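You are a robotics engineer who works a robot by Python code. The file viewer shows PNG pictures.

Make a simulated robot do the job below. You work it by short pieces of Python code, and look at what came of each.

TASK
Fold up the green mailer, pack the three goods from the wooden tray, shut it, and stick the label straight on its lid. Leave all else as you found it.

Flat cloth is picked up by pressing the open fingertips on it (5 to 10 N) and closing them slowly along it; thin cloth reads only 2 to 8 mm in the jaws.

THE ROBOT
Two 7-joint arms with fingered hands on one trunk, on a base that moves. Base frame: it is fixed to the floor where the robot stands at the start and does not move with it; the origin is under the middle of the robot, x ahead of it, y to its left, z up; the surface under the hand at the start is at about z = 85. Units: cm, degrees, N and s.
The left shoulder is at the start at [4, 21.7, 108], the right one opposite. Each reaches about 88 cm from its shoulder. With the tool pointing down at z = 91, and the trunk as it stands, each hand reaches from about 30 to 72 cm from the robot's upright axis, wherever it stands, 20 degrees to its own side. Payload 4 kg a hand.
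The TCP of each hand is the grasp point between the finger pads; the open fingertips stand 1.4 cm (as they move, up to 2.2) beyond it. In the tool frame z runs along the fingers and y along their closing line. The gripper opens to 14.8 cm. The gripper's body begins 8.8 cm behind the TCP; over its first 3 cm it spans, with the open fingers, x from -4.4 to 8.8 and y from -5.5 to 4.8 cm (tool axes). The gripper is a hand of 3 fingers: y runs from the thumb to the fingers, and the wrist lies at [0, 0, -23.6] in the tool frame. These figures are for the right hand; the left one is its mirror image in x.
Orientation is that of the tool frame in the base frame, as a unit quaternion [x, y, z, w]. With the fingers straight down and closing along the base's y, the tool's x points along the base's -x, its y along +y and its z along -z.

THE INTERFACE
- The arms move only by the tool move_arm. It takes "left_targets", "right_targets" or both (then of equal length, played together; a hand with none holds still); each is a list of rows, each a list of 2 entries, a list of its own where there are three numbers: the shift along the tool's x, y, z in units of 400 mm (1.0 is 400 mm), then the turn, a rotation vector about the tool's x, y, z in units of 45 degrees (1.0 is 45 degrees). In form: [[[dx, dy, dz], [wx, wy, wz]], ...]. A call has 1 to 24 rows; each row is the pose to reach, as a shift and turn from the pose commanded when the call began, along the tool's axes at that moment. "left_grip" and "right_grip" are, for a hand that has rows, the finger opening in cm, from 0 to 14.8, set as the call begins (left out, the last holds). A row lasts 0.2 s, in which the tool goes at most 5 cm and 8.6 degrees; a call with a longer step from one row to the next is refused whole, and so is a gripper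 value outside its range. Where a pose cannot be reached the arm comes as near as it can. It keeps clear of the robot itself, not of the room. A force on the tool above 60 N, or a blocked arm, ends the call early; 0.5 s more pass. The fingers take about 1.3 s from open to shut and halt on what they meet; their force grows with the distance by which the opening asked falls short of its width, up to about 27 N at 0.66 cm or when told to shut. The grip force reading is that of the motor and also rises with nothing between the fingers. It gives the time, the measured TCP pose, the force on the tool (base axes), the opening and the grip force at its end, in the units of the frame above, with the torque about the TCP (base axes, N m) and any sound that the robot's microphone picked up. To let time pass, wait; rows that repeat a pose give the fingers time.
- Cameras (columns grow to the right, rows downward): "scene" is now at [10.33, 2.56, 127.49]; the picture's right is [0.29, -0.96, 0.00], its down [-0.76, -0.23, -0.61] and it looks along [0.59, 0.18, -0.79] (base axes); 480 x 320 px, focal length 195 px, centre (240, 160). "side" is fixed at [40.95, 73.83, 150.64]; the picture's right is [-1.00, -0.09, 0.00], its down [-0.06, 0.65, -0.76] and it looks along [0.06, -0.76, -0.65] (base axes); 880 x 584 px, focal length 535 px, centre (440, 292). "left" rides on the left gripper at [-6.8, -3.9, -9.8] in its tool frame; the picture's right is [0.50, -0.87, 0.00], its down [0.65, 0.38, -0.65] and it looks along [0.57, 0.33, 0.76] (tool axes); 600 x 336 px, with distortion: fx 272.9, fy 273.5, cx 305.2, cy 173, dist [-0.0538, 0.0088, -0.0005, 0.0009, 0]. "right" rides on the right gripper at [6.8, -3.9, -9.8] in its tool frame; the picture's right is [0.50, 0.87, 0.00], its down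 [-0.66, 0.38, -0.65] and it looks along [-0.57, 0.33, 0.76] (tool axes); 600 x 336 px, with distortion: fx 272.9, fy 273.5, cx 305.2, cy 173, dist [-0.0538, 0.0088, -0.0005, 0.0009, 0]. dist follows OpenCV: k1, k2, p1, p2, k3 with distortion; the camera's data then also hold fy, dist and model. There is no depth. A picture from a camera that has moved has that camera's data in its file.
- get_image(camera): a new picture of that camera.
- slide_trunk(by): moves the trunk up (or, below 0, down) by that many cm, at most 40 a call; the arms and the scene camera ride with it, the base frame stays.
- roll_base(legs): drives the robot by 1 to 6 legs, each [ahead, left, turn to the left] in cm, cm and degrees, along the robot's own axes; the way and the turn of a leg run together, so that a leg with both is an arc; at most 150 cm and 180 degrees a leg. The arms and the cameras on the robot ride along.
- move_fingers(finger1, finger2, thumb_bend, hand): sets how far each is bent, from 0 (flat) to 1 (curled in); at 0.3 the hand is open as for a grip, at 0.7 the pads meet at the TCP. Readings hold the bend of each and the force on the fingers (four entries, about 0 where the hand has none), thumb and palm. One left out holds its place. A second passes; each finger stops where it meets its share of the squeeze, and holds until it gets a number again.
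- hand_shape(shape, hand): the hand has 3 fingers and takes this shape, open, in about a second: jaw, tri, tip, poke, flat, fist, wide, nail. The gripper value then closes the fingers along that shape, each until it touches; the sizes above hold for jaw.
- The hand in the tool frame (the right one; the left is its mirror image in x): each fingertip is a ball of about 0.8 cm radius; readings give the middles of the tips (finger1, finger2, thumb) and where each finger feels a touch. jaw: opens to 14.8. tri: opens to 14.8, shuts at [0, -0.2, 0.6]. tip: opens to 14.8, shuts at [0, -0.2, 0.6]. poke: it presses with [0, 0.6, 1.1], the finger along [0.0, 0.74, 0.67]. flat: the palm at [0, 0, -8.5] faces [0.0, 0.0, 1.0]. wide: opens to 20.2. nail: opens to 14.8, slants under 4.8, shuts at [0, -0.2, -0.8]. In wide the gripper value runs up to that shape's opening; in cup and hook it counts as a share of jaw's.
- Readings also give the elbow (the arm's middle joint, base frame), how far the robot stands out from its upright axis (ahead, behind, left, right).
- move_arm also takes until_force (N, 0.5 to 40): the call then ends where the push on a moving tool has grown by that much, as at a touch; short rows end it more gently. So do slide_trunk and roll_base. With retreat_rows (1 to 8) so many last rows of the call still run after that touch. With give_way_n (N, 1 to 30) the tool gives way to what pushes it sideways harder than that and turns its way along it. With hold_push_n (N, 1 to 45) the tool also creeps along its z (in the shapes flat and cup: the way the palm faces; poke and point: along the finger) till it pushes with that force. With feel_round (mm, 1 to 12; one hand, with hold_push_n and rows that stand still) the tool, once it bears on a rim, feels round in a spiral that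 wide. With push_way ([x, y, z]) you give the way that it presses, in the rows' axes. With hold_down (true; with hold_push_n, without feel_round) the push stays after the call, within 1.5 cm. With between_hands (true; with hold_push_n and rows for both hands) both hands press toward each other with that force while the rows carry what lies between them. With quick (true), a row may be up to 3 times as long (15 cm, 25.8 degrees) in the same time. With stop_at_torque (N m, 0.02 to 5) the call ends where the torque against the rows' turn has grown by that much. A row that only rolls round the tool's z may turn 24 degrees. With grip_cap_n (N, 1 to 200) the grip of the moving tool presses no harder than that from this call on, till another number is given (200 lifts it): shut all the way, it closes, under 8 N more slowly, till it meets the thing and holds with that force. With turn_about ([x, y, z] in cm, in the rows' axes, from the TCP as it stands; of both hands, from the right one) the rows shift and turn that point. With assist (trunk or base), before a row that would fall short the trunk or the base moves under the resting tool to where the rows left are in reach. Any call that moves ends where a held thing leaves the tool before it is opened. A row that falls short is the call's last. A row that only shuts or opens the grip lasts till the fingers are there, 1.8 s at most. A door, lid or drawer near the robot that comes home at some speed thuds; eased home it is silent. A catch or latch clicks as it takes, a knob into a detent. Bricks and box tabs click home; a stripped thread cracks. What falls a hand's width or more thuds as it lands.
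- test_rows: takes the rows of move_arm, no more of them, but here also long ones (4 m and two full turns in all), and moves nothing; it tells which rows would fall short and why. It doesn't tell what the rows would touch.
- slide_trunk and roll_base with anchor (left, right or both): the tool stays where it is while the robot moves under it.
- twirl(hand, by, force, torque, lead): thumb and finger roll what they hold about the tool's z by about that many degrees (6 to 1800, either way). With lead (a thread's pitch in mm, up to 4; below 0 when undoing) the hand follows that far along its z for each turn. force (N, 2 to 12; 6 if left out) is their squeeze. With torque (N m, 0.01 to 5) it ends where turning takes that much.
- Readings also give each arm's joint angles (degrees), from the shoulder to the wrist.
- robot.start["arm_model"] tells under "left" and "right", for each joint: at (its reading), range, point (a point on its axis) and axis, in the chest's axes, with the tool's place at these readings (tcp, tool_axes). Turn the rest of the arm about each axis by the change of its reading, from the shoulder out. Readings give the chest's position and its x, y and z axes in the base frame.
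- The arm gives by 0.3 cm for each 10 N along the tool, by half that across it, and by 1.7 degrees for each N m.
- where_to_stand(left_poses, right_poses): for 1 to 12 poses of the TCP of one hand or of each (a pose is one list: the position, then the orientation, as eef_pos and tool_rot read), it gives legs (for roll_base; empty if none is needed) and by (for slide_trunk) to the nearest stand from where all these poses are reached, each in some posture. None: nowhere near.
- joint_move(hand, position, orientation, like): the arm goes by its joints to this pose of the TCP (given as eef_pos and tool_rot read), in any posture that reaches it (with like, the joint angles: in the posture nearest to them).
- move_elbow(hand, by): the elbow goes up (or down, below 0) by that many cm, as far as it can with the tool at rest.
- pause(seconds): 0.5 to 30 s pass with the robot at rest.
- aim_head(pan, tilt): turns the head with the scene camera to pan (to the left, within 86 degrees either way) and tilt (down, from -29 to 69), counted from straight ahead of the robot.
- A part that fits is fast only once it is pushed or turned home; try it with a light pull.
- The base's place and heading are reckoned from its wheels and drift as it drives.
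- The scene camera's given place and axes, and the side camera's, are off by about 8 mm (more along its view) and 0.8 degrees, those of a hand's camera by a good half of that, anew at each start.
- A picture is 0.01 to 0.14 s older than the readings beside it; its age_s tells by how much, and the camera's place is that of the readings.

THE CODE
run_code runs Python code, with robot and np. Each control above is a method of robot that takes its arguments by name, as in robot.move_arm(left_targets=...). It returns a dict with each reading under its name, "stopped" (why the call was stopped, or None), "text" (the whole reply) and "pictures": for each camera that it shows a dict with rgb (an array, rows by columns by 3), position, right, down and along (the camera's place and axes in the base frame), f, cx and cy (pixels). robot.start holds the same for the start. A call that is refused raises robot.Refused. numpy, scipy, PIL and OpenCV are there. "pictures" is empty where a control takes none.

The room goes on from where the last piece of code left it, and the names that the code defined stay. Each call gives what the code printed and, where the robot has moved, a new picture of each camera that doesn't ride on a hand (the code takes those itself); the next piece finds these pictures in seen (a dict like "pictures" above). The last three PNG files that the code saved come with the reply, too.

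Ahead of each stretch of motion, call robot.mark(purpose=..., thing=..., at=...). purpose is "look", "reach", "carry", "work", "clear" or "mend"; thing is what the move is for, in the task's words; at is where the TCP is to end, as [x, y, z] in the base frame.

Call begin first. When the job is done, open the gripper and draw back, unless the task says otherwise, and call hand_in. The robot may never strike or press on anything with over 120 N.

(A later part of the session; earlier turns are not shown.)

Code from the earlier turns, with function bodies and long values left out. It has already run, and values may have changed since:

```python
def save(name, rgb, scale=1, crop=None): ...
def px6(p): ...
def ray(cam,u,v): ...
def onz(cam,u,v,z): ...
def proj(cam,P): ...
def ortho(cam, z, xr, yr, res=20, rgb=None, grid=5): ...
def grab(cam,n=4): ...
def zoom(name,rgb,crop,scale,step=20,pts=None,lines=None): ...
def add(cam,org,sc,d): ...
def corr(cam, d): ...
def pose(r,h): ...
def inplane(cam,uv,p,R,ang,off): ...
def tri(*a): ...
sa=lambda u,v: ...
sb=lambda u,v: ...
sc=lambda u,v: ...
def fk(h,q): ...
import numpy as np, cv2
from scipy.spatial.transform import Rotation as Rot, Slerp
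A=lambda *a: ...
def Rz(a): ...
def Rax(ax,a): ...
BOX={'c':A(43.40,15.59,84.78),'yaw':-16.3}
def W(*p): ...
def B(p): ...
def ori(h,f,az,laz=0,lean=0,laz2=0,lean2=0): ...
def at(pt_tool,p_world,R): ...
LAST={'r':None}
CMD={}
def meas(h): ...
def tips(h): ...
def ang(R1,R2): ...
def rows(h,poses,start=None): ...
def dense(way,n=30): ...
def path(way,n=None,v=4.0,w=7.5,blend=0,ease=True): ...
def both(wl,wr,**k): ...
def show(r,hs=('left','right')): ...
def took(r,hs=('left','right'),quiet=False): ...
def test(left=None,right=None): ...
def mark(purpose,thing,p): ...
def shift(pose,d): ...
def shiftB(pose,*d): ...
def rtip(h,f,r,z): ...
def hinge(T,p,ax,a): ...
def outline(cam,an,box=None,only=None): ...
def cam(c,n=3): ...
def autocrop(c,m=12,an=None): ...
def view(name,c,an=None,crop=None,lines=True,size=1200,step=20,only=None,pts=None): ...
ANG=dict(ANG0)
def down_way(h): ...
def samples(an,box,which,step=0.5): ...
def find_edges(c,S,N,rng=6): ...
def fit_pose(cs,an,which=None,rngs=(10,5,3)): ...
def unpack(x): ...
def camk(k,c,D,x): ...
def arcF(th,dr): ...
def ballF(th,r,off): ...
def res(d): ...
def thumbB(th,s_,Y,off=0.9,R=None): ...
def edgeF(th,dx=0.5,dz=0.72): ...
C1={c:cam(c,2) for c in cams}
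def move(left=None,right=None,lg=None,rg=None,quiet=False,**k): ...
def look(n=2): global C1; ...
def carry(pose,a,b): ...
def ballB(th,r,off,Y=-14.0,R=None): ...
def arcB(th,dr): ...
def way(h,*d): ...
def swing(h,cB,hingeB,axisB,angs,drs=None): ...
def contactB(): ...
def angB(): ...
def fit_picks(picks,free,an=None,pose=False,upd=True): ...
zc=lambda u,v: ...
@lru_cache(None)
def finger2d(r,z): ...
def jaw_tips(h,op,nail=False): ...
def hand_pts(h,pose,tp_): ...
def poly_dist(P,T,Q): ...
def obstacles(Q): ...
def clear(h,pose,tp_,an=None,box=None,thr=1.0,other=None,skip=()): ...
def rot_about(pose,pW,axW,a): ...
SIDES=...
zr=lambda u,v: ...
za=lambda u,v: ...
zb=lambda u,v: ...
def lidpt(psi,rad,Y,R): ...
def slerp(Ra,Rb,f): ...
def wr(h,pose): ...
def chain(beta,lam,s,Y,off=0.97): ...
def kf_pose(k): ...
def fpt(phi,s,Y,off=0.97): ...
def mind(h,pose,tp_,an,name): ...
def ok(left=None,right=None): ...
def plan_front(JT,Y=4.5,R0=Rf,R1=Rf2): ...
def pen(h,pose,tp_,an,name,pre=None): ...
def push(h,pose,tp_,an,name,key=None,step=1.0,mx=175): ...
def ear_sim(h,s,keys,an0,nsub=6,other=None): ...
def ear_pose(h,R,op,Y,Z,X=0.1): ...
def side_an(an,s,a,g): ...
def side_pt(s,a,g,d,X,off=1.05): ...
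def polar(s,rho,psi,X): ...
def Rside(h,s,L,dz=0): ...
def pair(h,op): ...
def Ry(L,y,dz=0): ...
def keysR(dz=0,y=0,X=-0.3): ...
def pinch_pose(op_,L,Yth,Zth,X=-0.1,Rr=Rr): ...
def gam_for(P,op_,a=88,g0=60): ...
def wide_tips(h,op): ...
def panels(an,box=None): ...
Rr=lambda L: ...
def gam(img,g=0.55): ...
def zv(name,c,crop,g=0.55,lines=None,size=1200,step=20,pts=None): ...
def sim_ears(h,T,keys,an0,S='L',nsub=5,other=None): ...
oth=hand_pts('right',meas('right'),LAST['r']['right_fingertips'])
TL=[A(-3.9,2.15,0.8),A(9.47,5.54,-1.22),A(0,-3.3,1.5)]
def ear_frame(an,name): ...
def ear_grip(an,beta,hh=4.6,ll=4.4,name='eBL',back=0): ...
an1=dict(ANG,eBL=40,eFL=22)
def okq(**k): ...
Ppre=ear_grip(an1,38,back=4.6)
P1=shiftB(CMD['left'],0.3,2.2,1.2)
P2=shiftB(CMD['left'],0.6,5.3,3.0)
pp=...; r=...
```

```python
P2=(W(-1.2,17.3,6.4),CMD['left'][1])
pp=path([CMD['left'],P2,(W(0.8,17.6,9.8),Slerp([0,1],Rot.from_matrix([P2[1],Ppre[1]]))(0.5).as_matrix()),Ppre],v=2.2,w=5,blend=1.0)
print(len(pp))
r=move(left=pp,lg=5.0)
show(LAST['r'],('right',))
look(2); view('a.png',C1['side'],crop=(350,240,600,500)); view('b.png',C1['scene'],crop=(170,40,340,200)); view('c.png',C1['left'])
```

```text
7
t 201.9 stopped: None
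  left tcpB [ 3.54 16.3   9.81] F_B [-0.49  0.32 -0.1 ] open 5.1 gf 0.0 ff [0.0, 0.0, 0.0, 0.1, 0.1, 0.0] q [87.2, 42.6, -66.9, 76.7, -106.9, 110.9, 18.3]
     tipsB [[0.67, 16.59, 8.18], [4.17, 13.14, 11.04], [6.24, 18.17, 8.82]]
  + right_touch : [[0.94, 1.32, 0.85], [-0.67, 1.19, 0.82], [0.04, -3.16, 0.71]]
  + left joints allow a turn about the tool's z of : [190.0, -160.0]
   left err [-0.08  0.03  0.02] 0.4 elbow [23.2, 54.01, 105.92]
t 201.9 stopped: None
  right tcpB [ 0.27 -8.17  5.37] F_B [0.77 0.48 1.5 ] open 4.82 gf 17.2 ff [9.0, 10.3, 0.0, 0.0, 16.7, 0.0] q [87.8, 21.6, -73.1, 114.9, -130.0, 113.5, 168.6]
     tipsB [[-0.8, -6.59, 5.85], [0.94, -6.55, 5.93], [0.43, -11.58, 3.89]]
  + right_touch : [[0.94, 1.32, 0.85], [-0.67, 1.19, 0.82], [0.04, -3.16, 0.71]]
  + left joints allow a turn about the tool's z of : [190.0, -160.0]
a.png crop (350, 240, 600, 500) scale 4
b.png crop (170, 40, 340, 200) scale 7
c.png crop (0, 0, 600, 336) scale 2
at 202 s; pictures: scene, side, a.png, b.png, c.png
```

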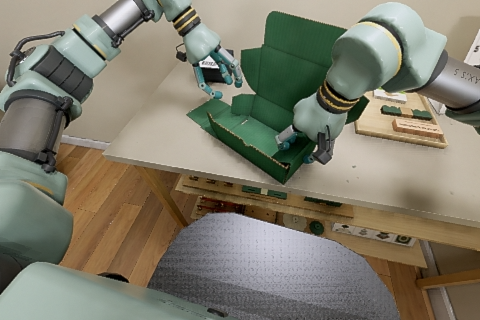

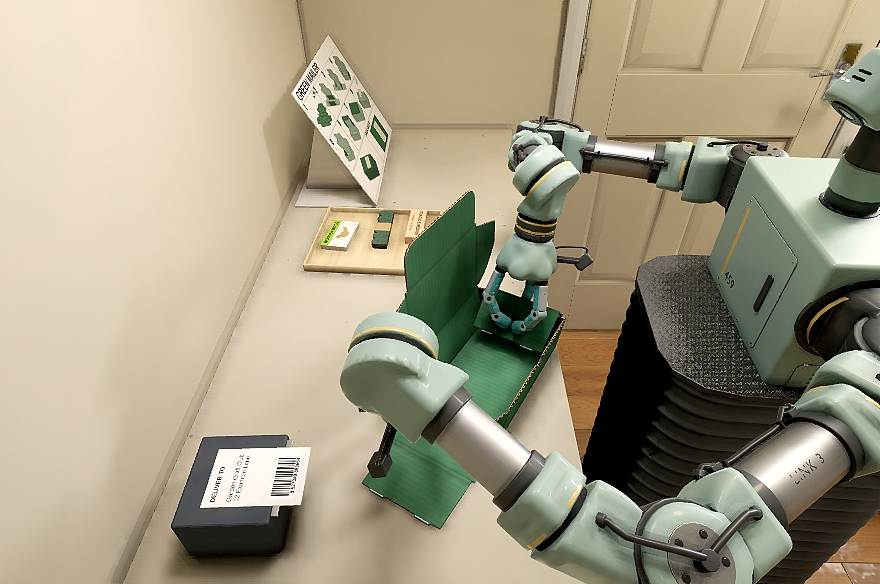

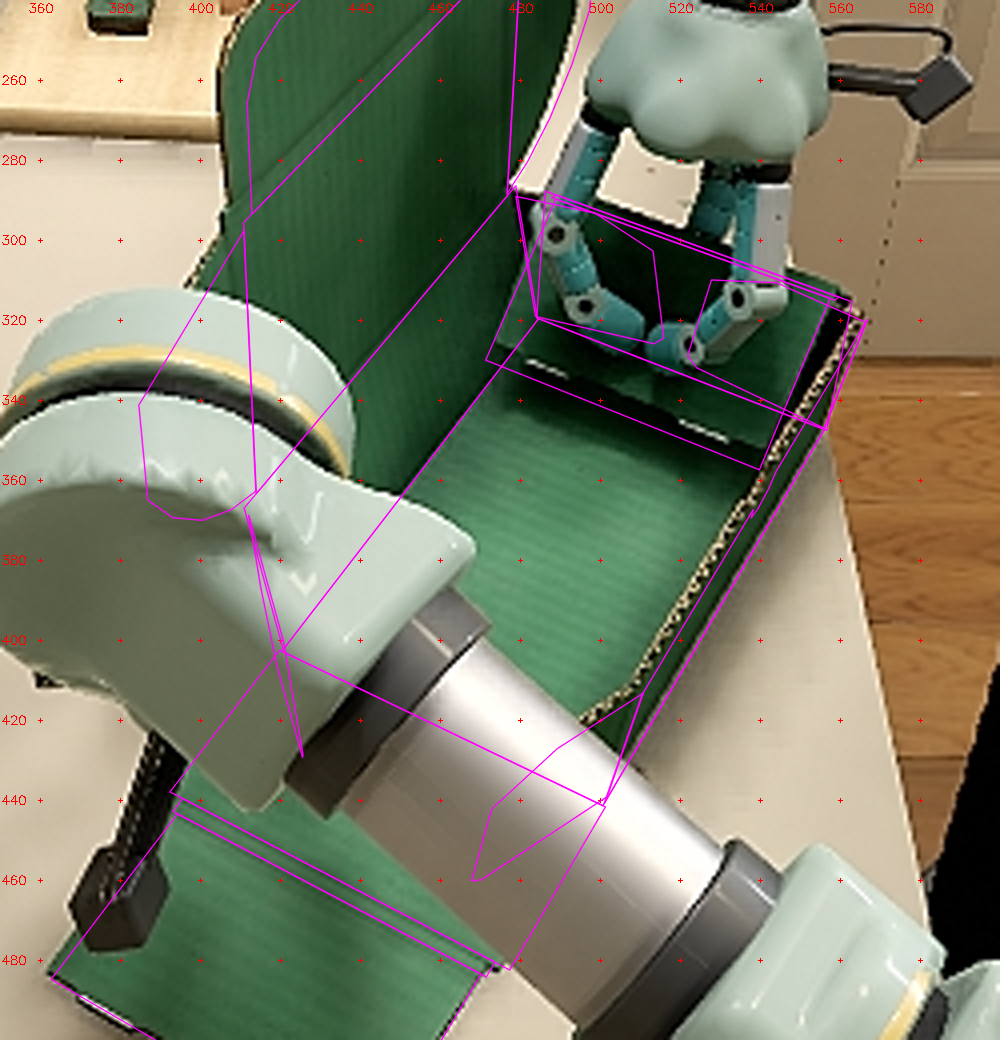

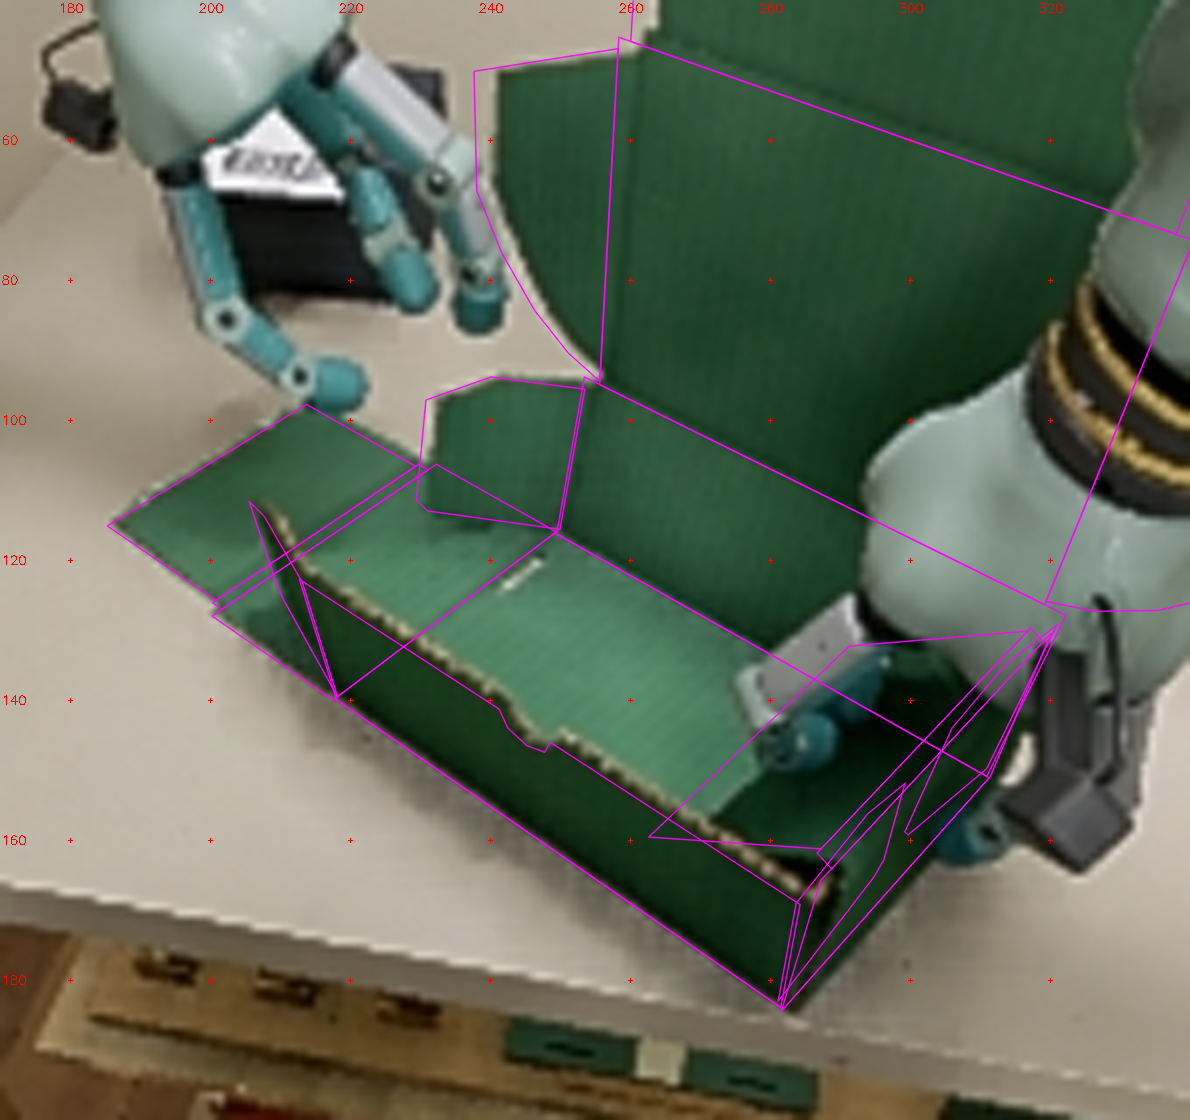

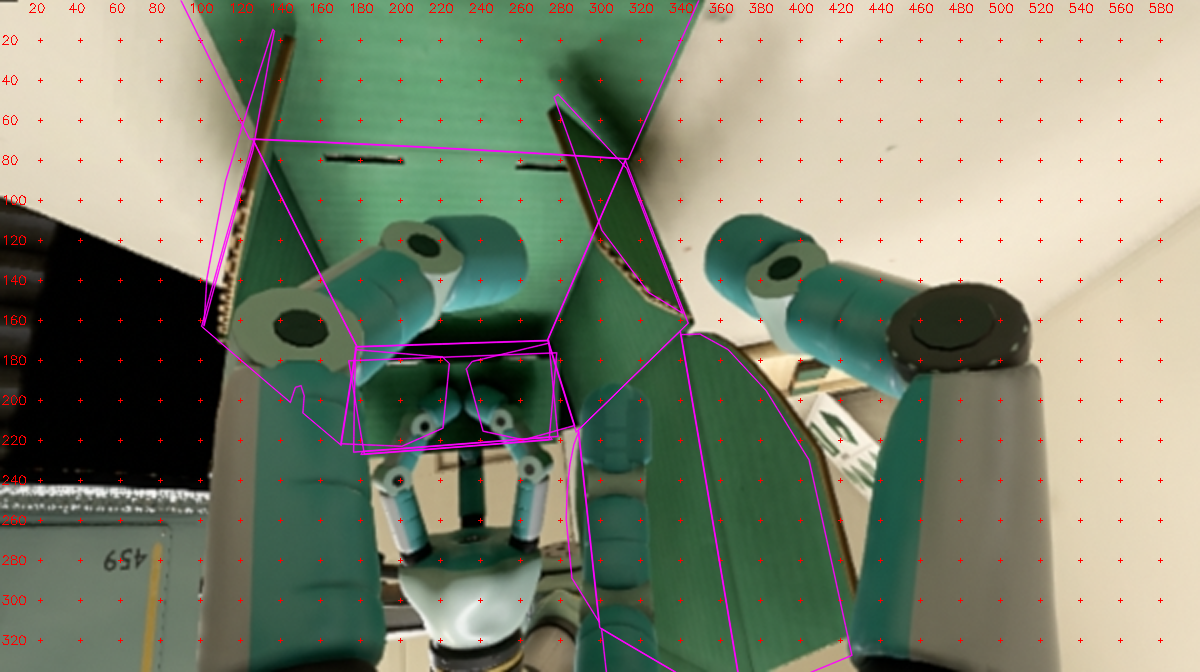

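```python
ANG.update(eBL=42,eFL=24,F=85.5,Bk=77.7)
Pg=ear_grip(ANG,38)
mark('mend','green mailer: back-left ear',Pg[0])
r=move(left=path([CMD['left'],Pg],n=3),quiet=True)
print(r['stopped'],r['left_ft_force'],r['left_finger forces'])
r=move(left=[Pg],lg=0.0,grip_cap_n=14)
look(2); view('c.png',C1['left'])
```

```text
None [-0.2, 0.1, -0.6] [0.1, 0.0, 0.0, 0.0, 0.0, 0.0]
t 204.0 stopped: None
  left tcpB [ 4.62 13.98  5.99] F_B [0.09 0.27 0.  ] open 3.37 gf 0.0 ff [0.1, 0.0, 0.0, 0.0, 0.0, 0.0] q [82.5, 40.9, -66.2, 80.6, -108.7, 105.5, 26.0]
     tipsB [[2.55, 14.11, 4.57], [5.18, 11.74, 6.56], [6.57, 15.34, 5.09]]
  + right_touch : [[0.96, 1.23, 0.77], [-0.64, 1.26, 0.8], [-0.04, -3.15, 0.74]]
  + left joints allow a turn about the tool's z of : [200.0, -170.0]
   left err [-0.02 -0.01  0.06] 0.1 elbow [23.59, 52.47, 103.7]
c.png crop (0, 0, 600, 336) scale 2
at 205 s; pictures: scene, side, c.png
```

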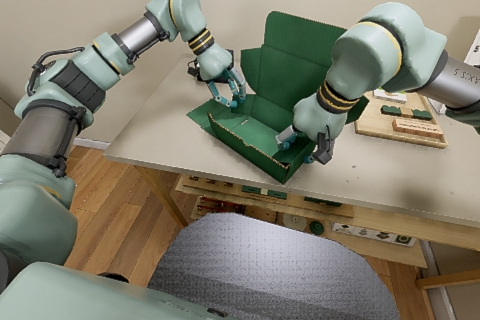

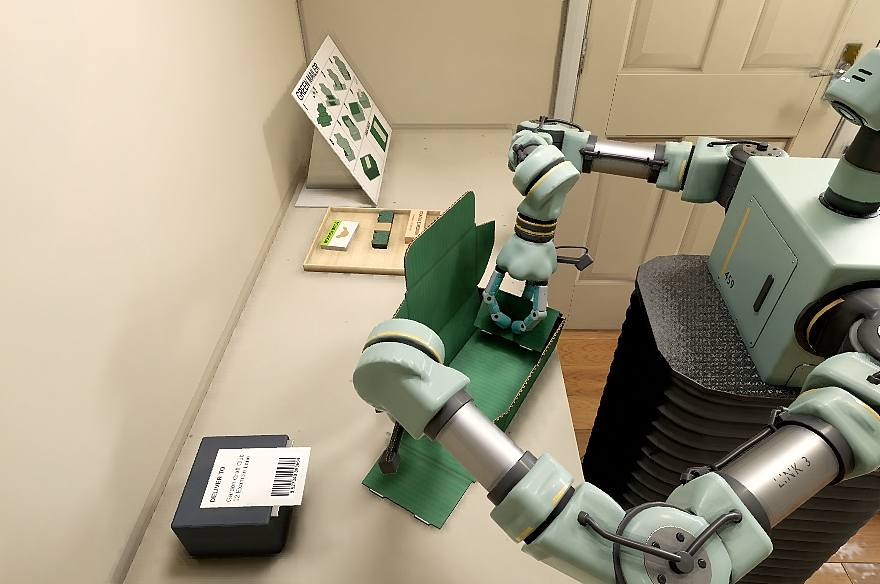

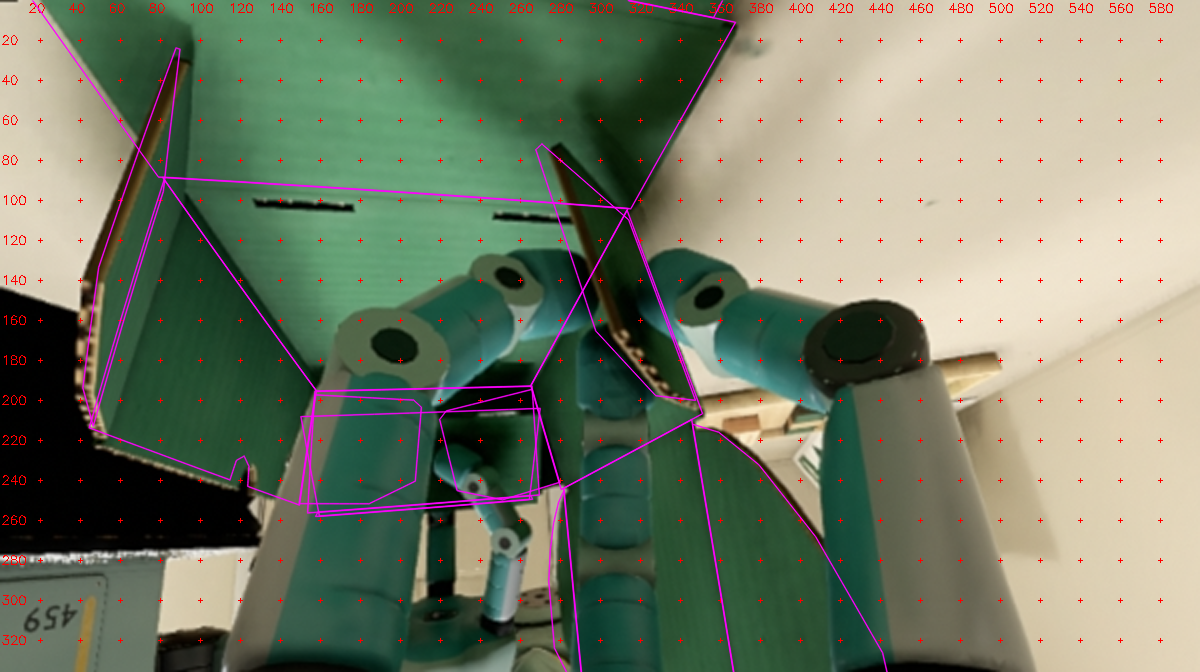

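```python
way_=[CMD['left']]+[ear_grip(dict(ANG,eBL=e),38) for e in np.linspace(50,86,6)]
mark('work','green mailer: back-left ear',way_[-1][0])
r=move(left=path(way_,w=7.5)); show(r,('right',))
ANG.update(eBL=86)
look(2); view('a.png',C1['side'],crop=(350,240,600,500)); view('b.png',C1['scene'],crop=(170,40,340,200)); view('c.png',C1['left'])
```

```text
t 206.9 stopped: None
  left tcpB [ 3.35 10.63  6.21] F_B [-1.51  0.6  -0.8 ] open 0.17 gf 13.9 ff [0.0, 0.0, 0.0, 0.0, 13.4, 0.1] q [82.5, 42.1, -66.5, 111.4, -137.4, 106.5, 92.6]
     tipsB [[2.97, 10.36, 5.51], [4.1, 10.29, 5.92], [3.64, 11.65, 5.68]]
  + left_touch : [None, None, [0.01, -0.58, 0.45]]
  + right_touch : [[1.02, 1.33, 0.78], [-0.72, 1.18, 0.81], [-0.02, -3.19, 0.7]]
  + left joints allow a turn about the tool's z of : [280.0, -100.0]
   left err [ 0.16 -0.11 -0.04] 0.5 elbow [23.23, 53.17, 103.43]
t 206.9 stopped: None
  right tcpB [ 0.27 -8.21  5.38] F_B [ 0.34 -1.39  2.7 ] open 4.82 gf 18.3 ff [8.1, 9.7, 0.1, 0.0, 16.4, 0.0] q [87.9, 21.5, -73.1, 114.8, -129.9, 113.5, 168.5]
     tipsB [[-0.8, -6.63, 5.85], [0.98, -6.56, 5.88], [0.45, -11.63, 3.9]]
  + left_touch : [None, None, [0.01, -0.58, 0.45]]
  + right_touch : [[1.02, 1.33, 0.78], [-0.72, 1.18, 0.81], [-0.02, -3.19, 0.7]]
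  + left joints allow a turn about the tool's z of : [280.0, -100.0]
a.png crop (350, 240, 600, 500) scale 4
b.png crop (170, 40, 340, 200) scale 7
c.png crop (0, 0, 600, 336) scale 2
at 207 s; pictures: scene, side, a.png, b.png, c.png
```

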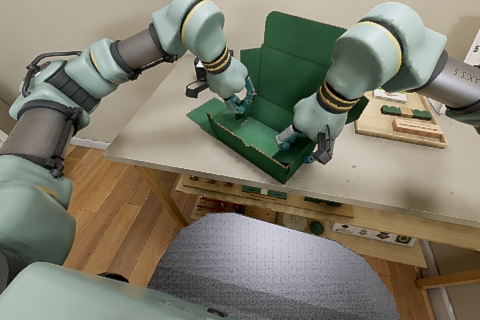

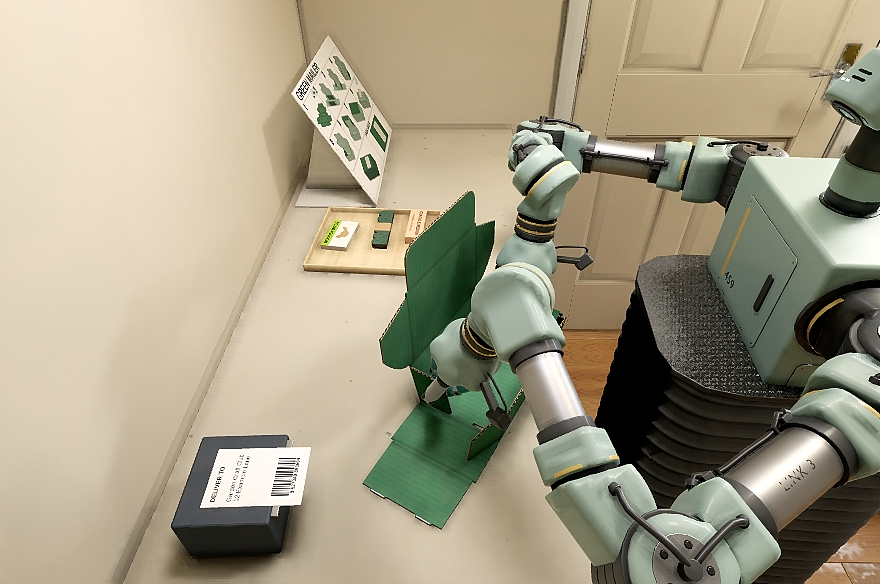

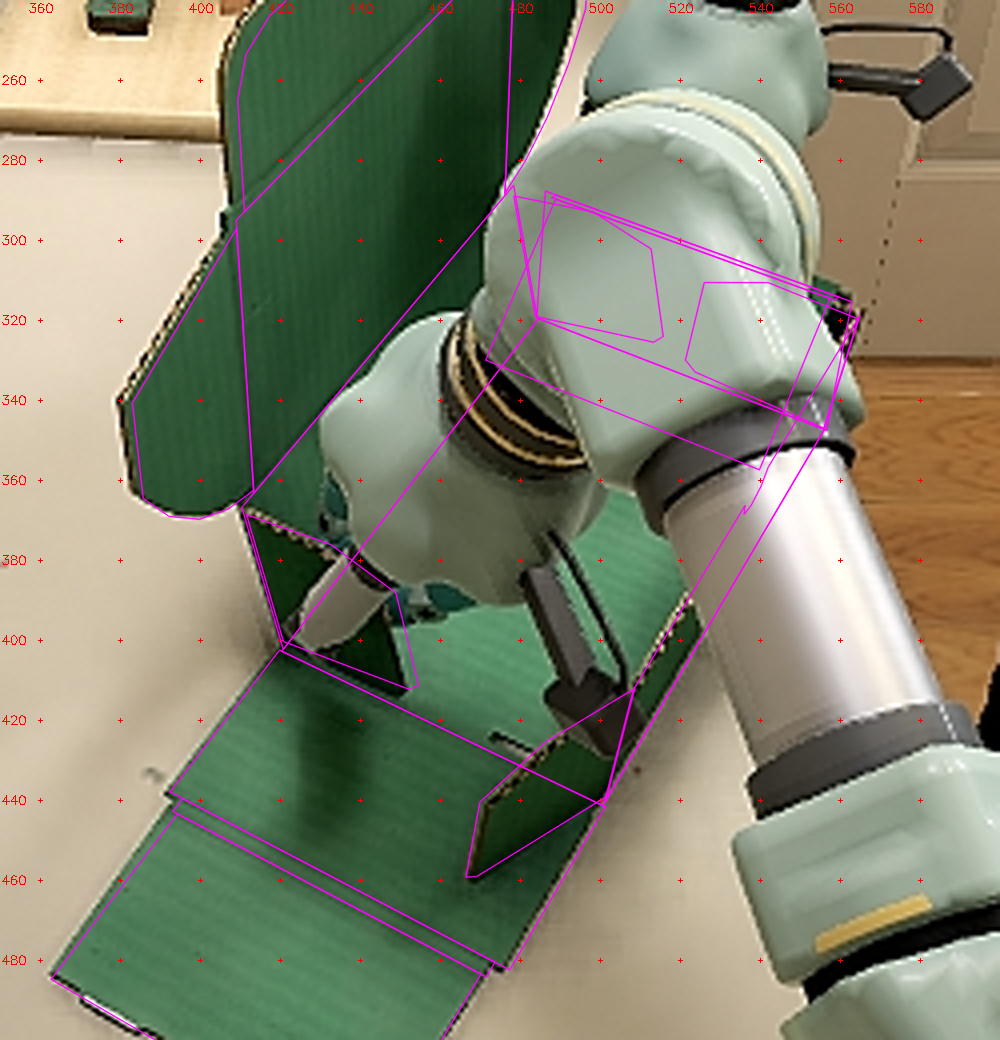

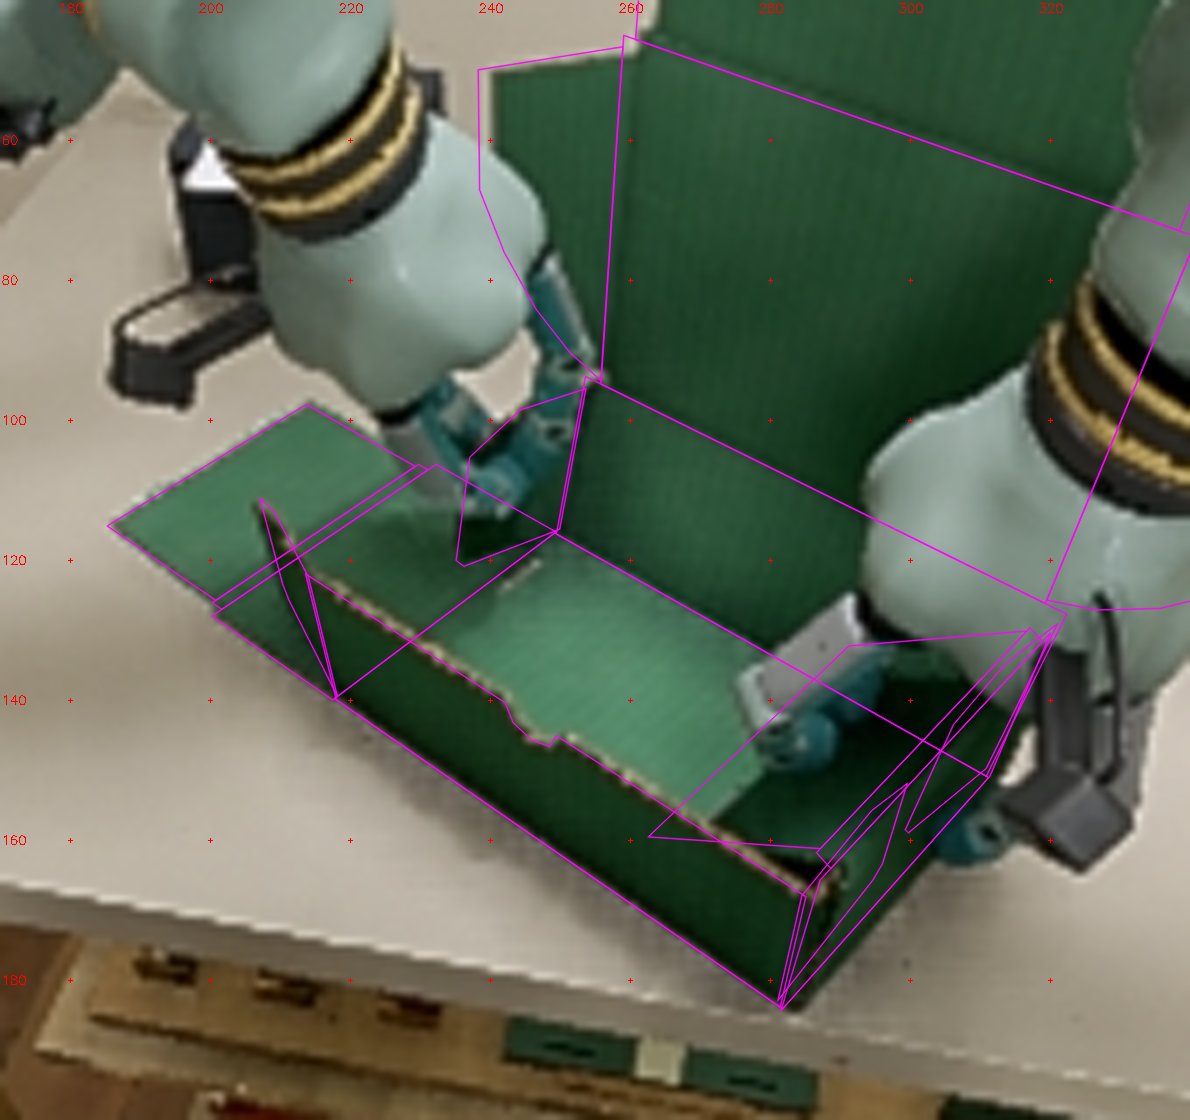

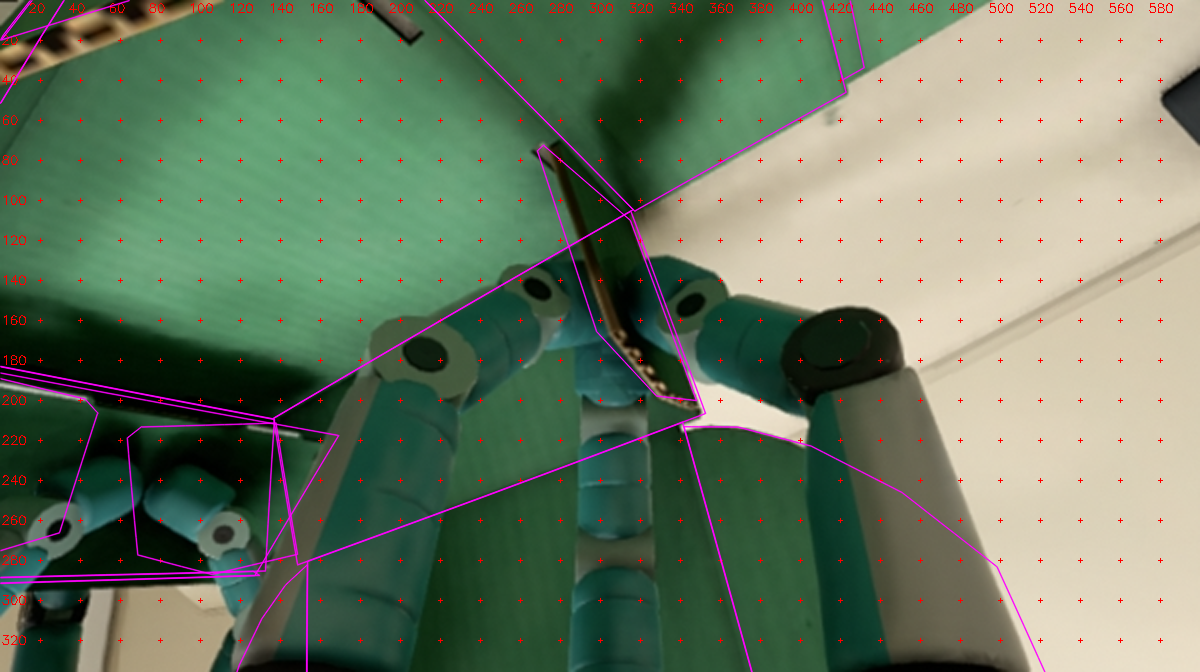

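```python
PR=pinch_pose(6.3,16,-11.8,3.8,0.1,Rr); print(B(PR[0]),B(CMD['right'][0]),ang(PR[1],CMD['right'][1]),[B(PR[0]+PR[1]@t).round(2).tolist() for t in wide_tips('right',6.3)])
hB=W(6.75,0,0.135); axY=Rz(BOX['yaw'])@A(0,1,0)
L0=CMD['left']
Lw=[L0]+[shift(rot_about(L0,hB,axY,-a),(0,0,-0.25*min(1,a/4))) for a in (0.01,0.02,2.5,5,7.5,10,11.5)]
print(B(Lw[-1][0]))
Rw=path([CMD['right'],PR],n=2)+[PR]*5
mark('work','green mailer: back wall',Lw[-1][0])
r=move(left=Lw[1:],right=Rw,rg=6.3,until_force=16)
look(2); view('a.png',C1['right']); view('b.png',C1['scene'],crop=(170,40,340,200)); view('c.png',C1['left'])
```

```text
[ 0.2  -8.17  5.46] [ 0.18 -8.12  5.22] 1.8970906956665063 [[-3.32, -6.28, 5.38], [3.52, -5.94, 5.48], [0.41, -11.8, 3.8]]
[ 2.04 10.74  5.16]
t 209.8 stopped: None
  left tcpB [ 2.14 10.5   5.31] F_B [0.46 0.89 2.4 ] open 0.19 gf 13.9 ff [0.0, 0.0, 0.0, 0.0, 14.7, 0.0] q [73.9, 47.9, -61.9, 122.8, -144.4, 97.1, 100.8]
     tipsB [[1.91, 10.24, 4.55], [2.94, 10.17, 5.17], [2.49, 11.48, 4.89]]
  right tcpB [ 0.16 -8.4   5.64] F_B [0.5  1.02 0.7 ] open 4.67 gf 0.7 ff [1.2, 0.3, 0.1, 0.0, 0.7, 0.0] q [87.2, 22.6, -72.1, 116.1, -130.0, 112.6, 168.6]
     tipsB [[-2.51, -6.73, 5.55], [2.7, -6.6, 5.46], [0.23, -11.15, 4.16]]
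  + left_touch : [None, None, [-0.01, -0.57, 0.63]]
  + right_touch : [[2.73, 1.23, 1.47], None, [0.02, -2.35, 0.84]]
  + left joints allow a turn about the tool's z of : [320.0, -90.0]
  + right joints allow a turn about the tool's z of : [30.0, -350.0]
   left err [ 0.1  -0.24  0.15] 0.4 elbow [20.07, 56.34, 100.66]
   right err [-0.04 -0.22  0.18] 0.4 elbow [28.87, -23.9, 105.81]
a.png crop (0, 0, 600, 336) scale 2
b.png crop (170, 40, 340, 200) scale 7
c.png crop (0, 0, 600, 336) scale 2
at 210 s; pictures: scene, side, a.png, b.png, c.png
```

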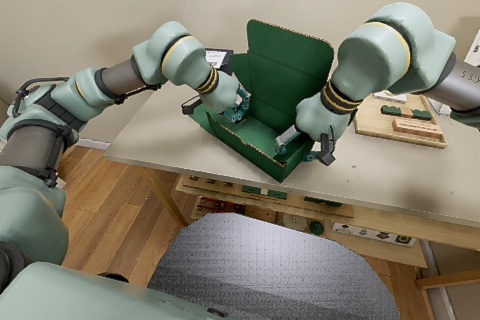

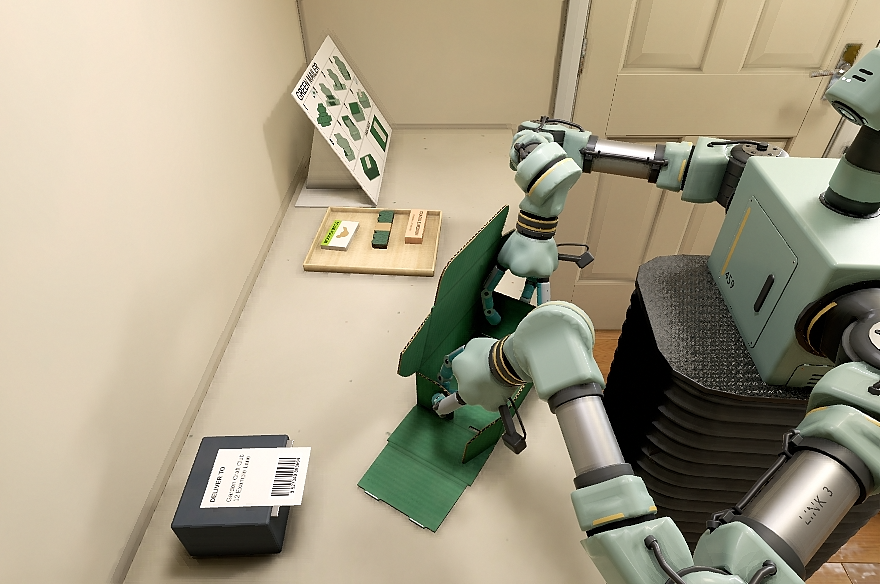

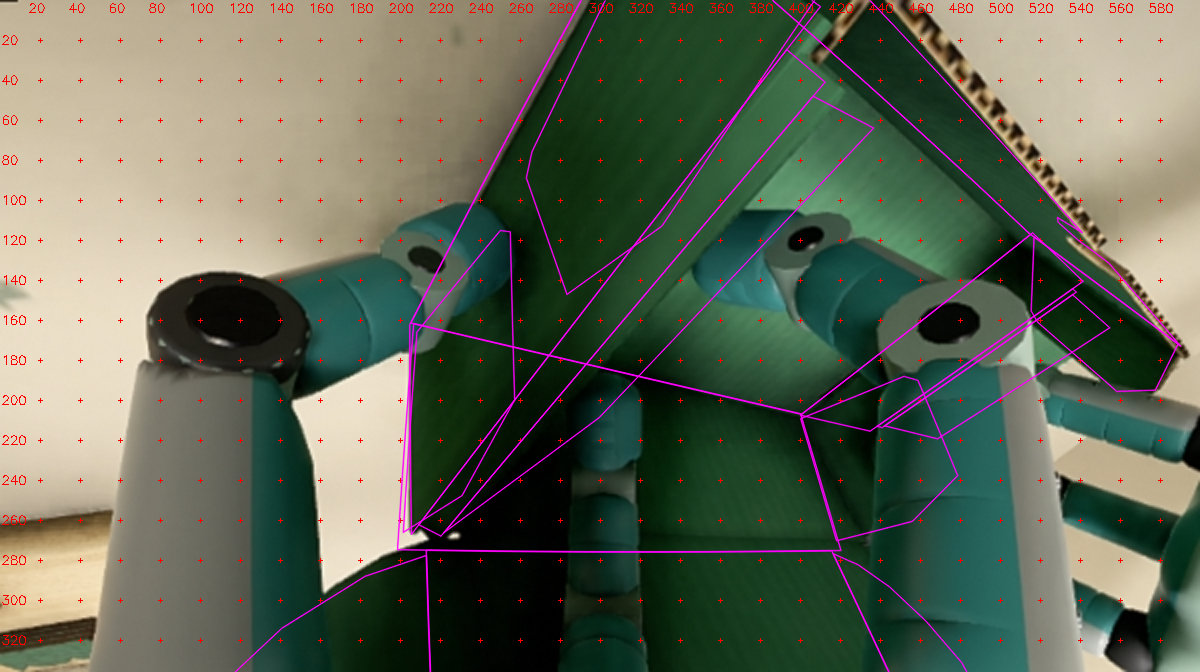

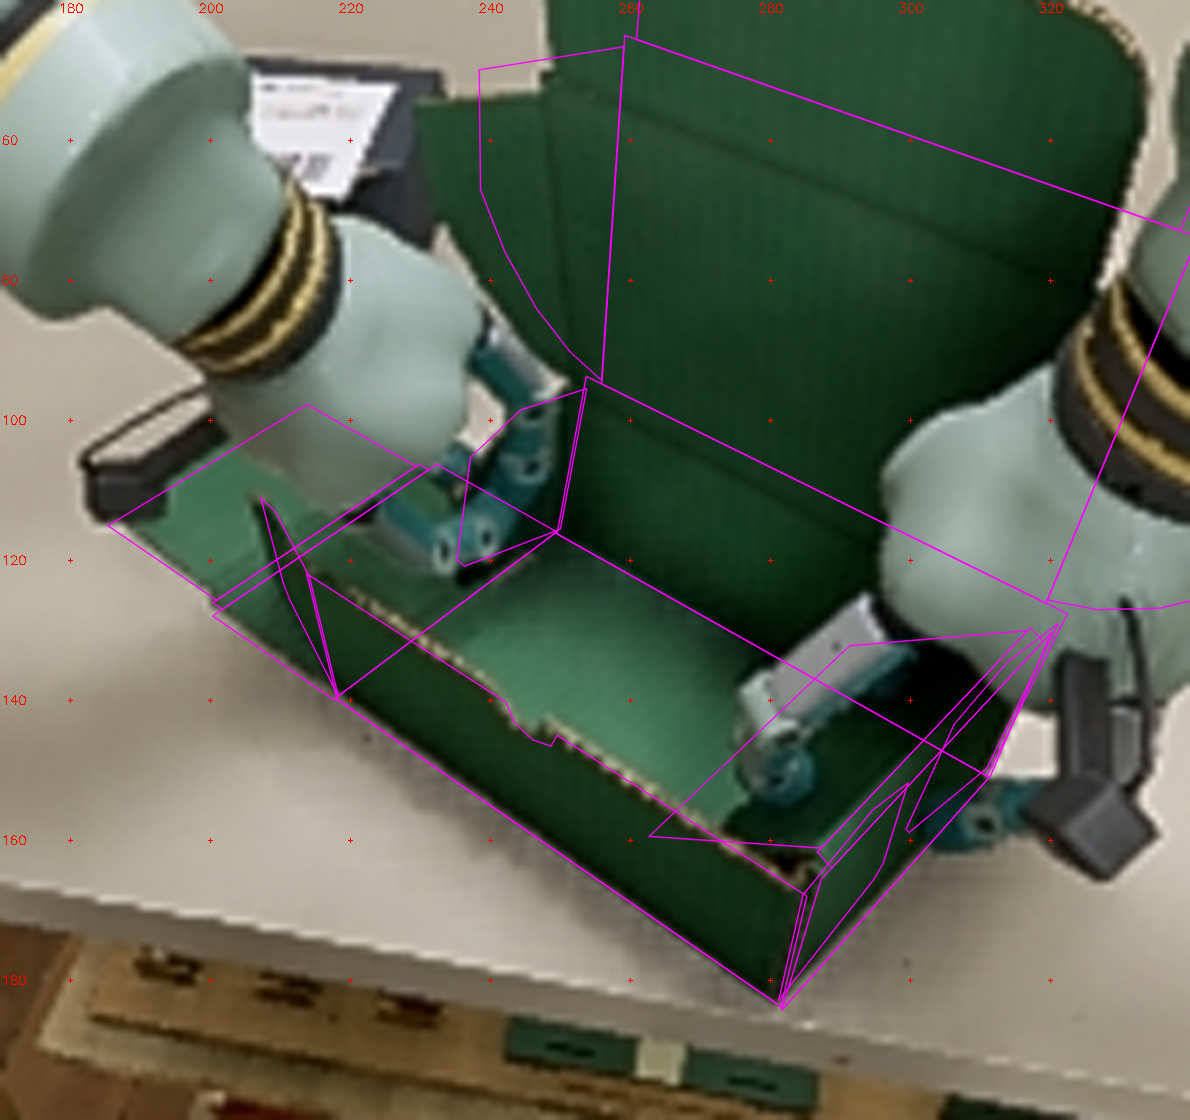

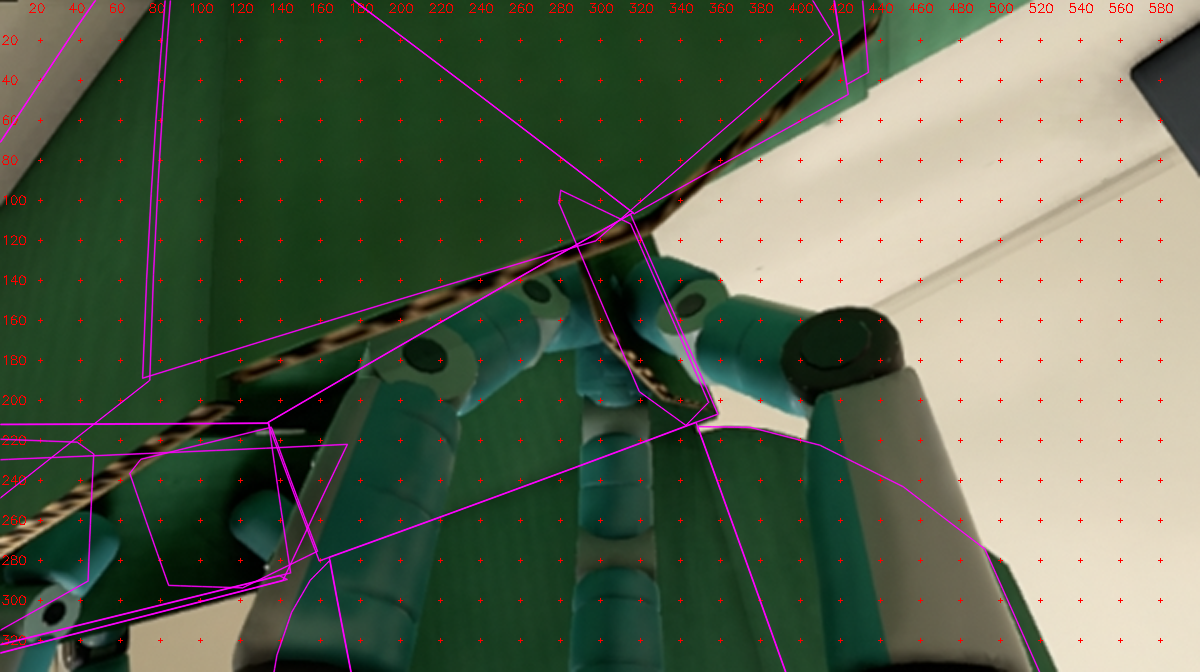

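```python
ANG.update(Bk=88.5)
print(SIDES)
b=fit_pose([C1['side'],C1['scene']],ANG,which={'oL':SIDES.get('oL',[1,3]),'iL':[1,2,3]})
print(b,BOX)
for k in C1['right']: 
    if k!='rgb': print(k,C1['right'][k])
zv('a.png',C1['scene'],(200,100,340,200),g=0.7,lines=outline(C1['scene'],ANG,only=['F','oR','base','sR','iR']))
zv('b.png',C1['right'],(160,0,600,336),g=0.5)
zv('c.png',C1['side'],(340,260,600,540),g=0.7,lines=outline(C1['side'],ANG))
```

```text
{'iL': [1, 2, 3], 'iR': [1, 2, 3]}
fit [ 37.69  16.8  -26.9 ] n [60, 24] rms 0.81
{'c': array([37.69, 16.8 , 85.  ]), 'yaw': np.float64(-26.902825765820015)} {'c': array([37.28, 16.42, 85.  ]), 'yaw': np.float64(-25.888487273029845)}
position [24.82  5.52 98.72]
right [-0.14  0.96  0.23]
down [ 0.66 -0.09  0.75]
along [ 0.74  0.26 -0.62]
f 272.9
cx 305.2
cy 173.0
fy 273.5
dist [-0.05  0.01 -0.    0.    0.  ]
model radial
age_s 0.094
at 210 s; pictures: a.png, b.png, c.png
```

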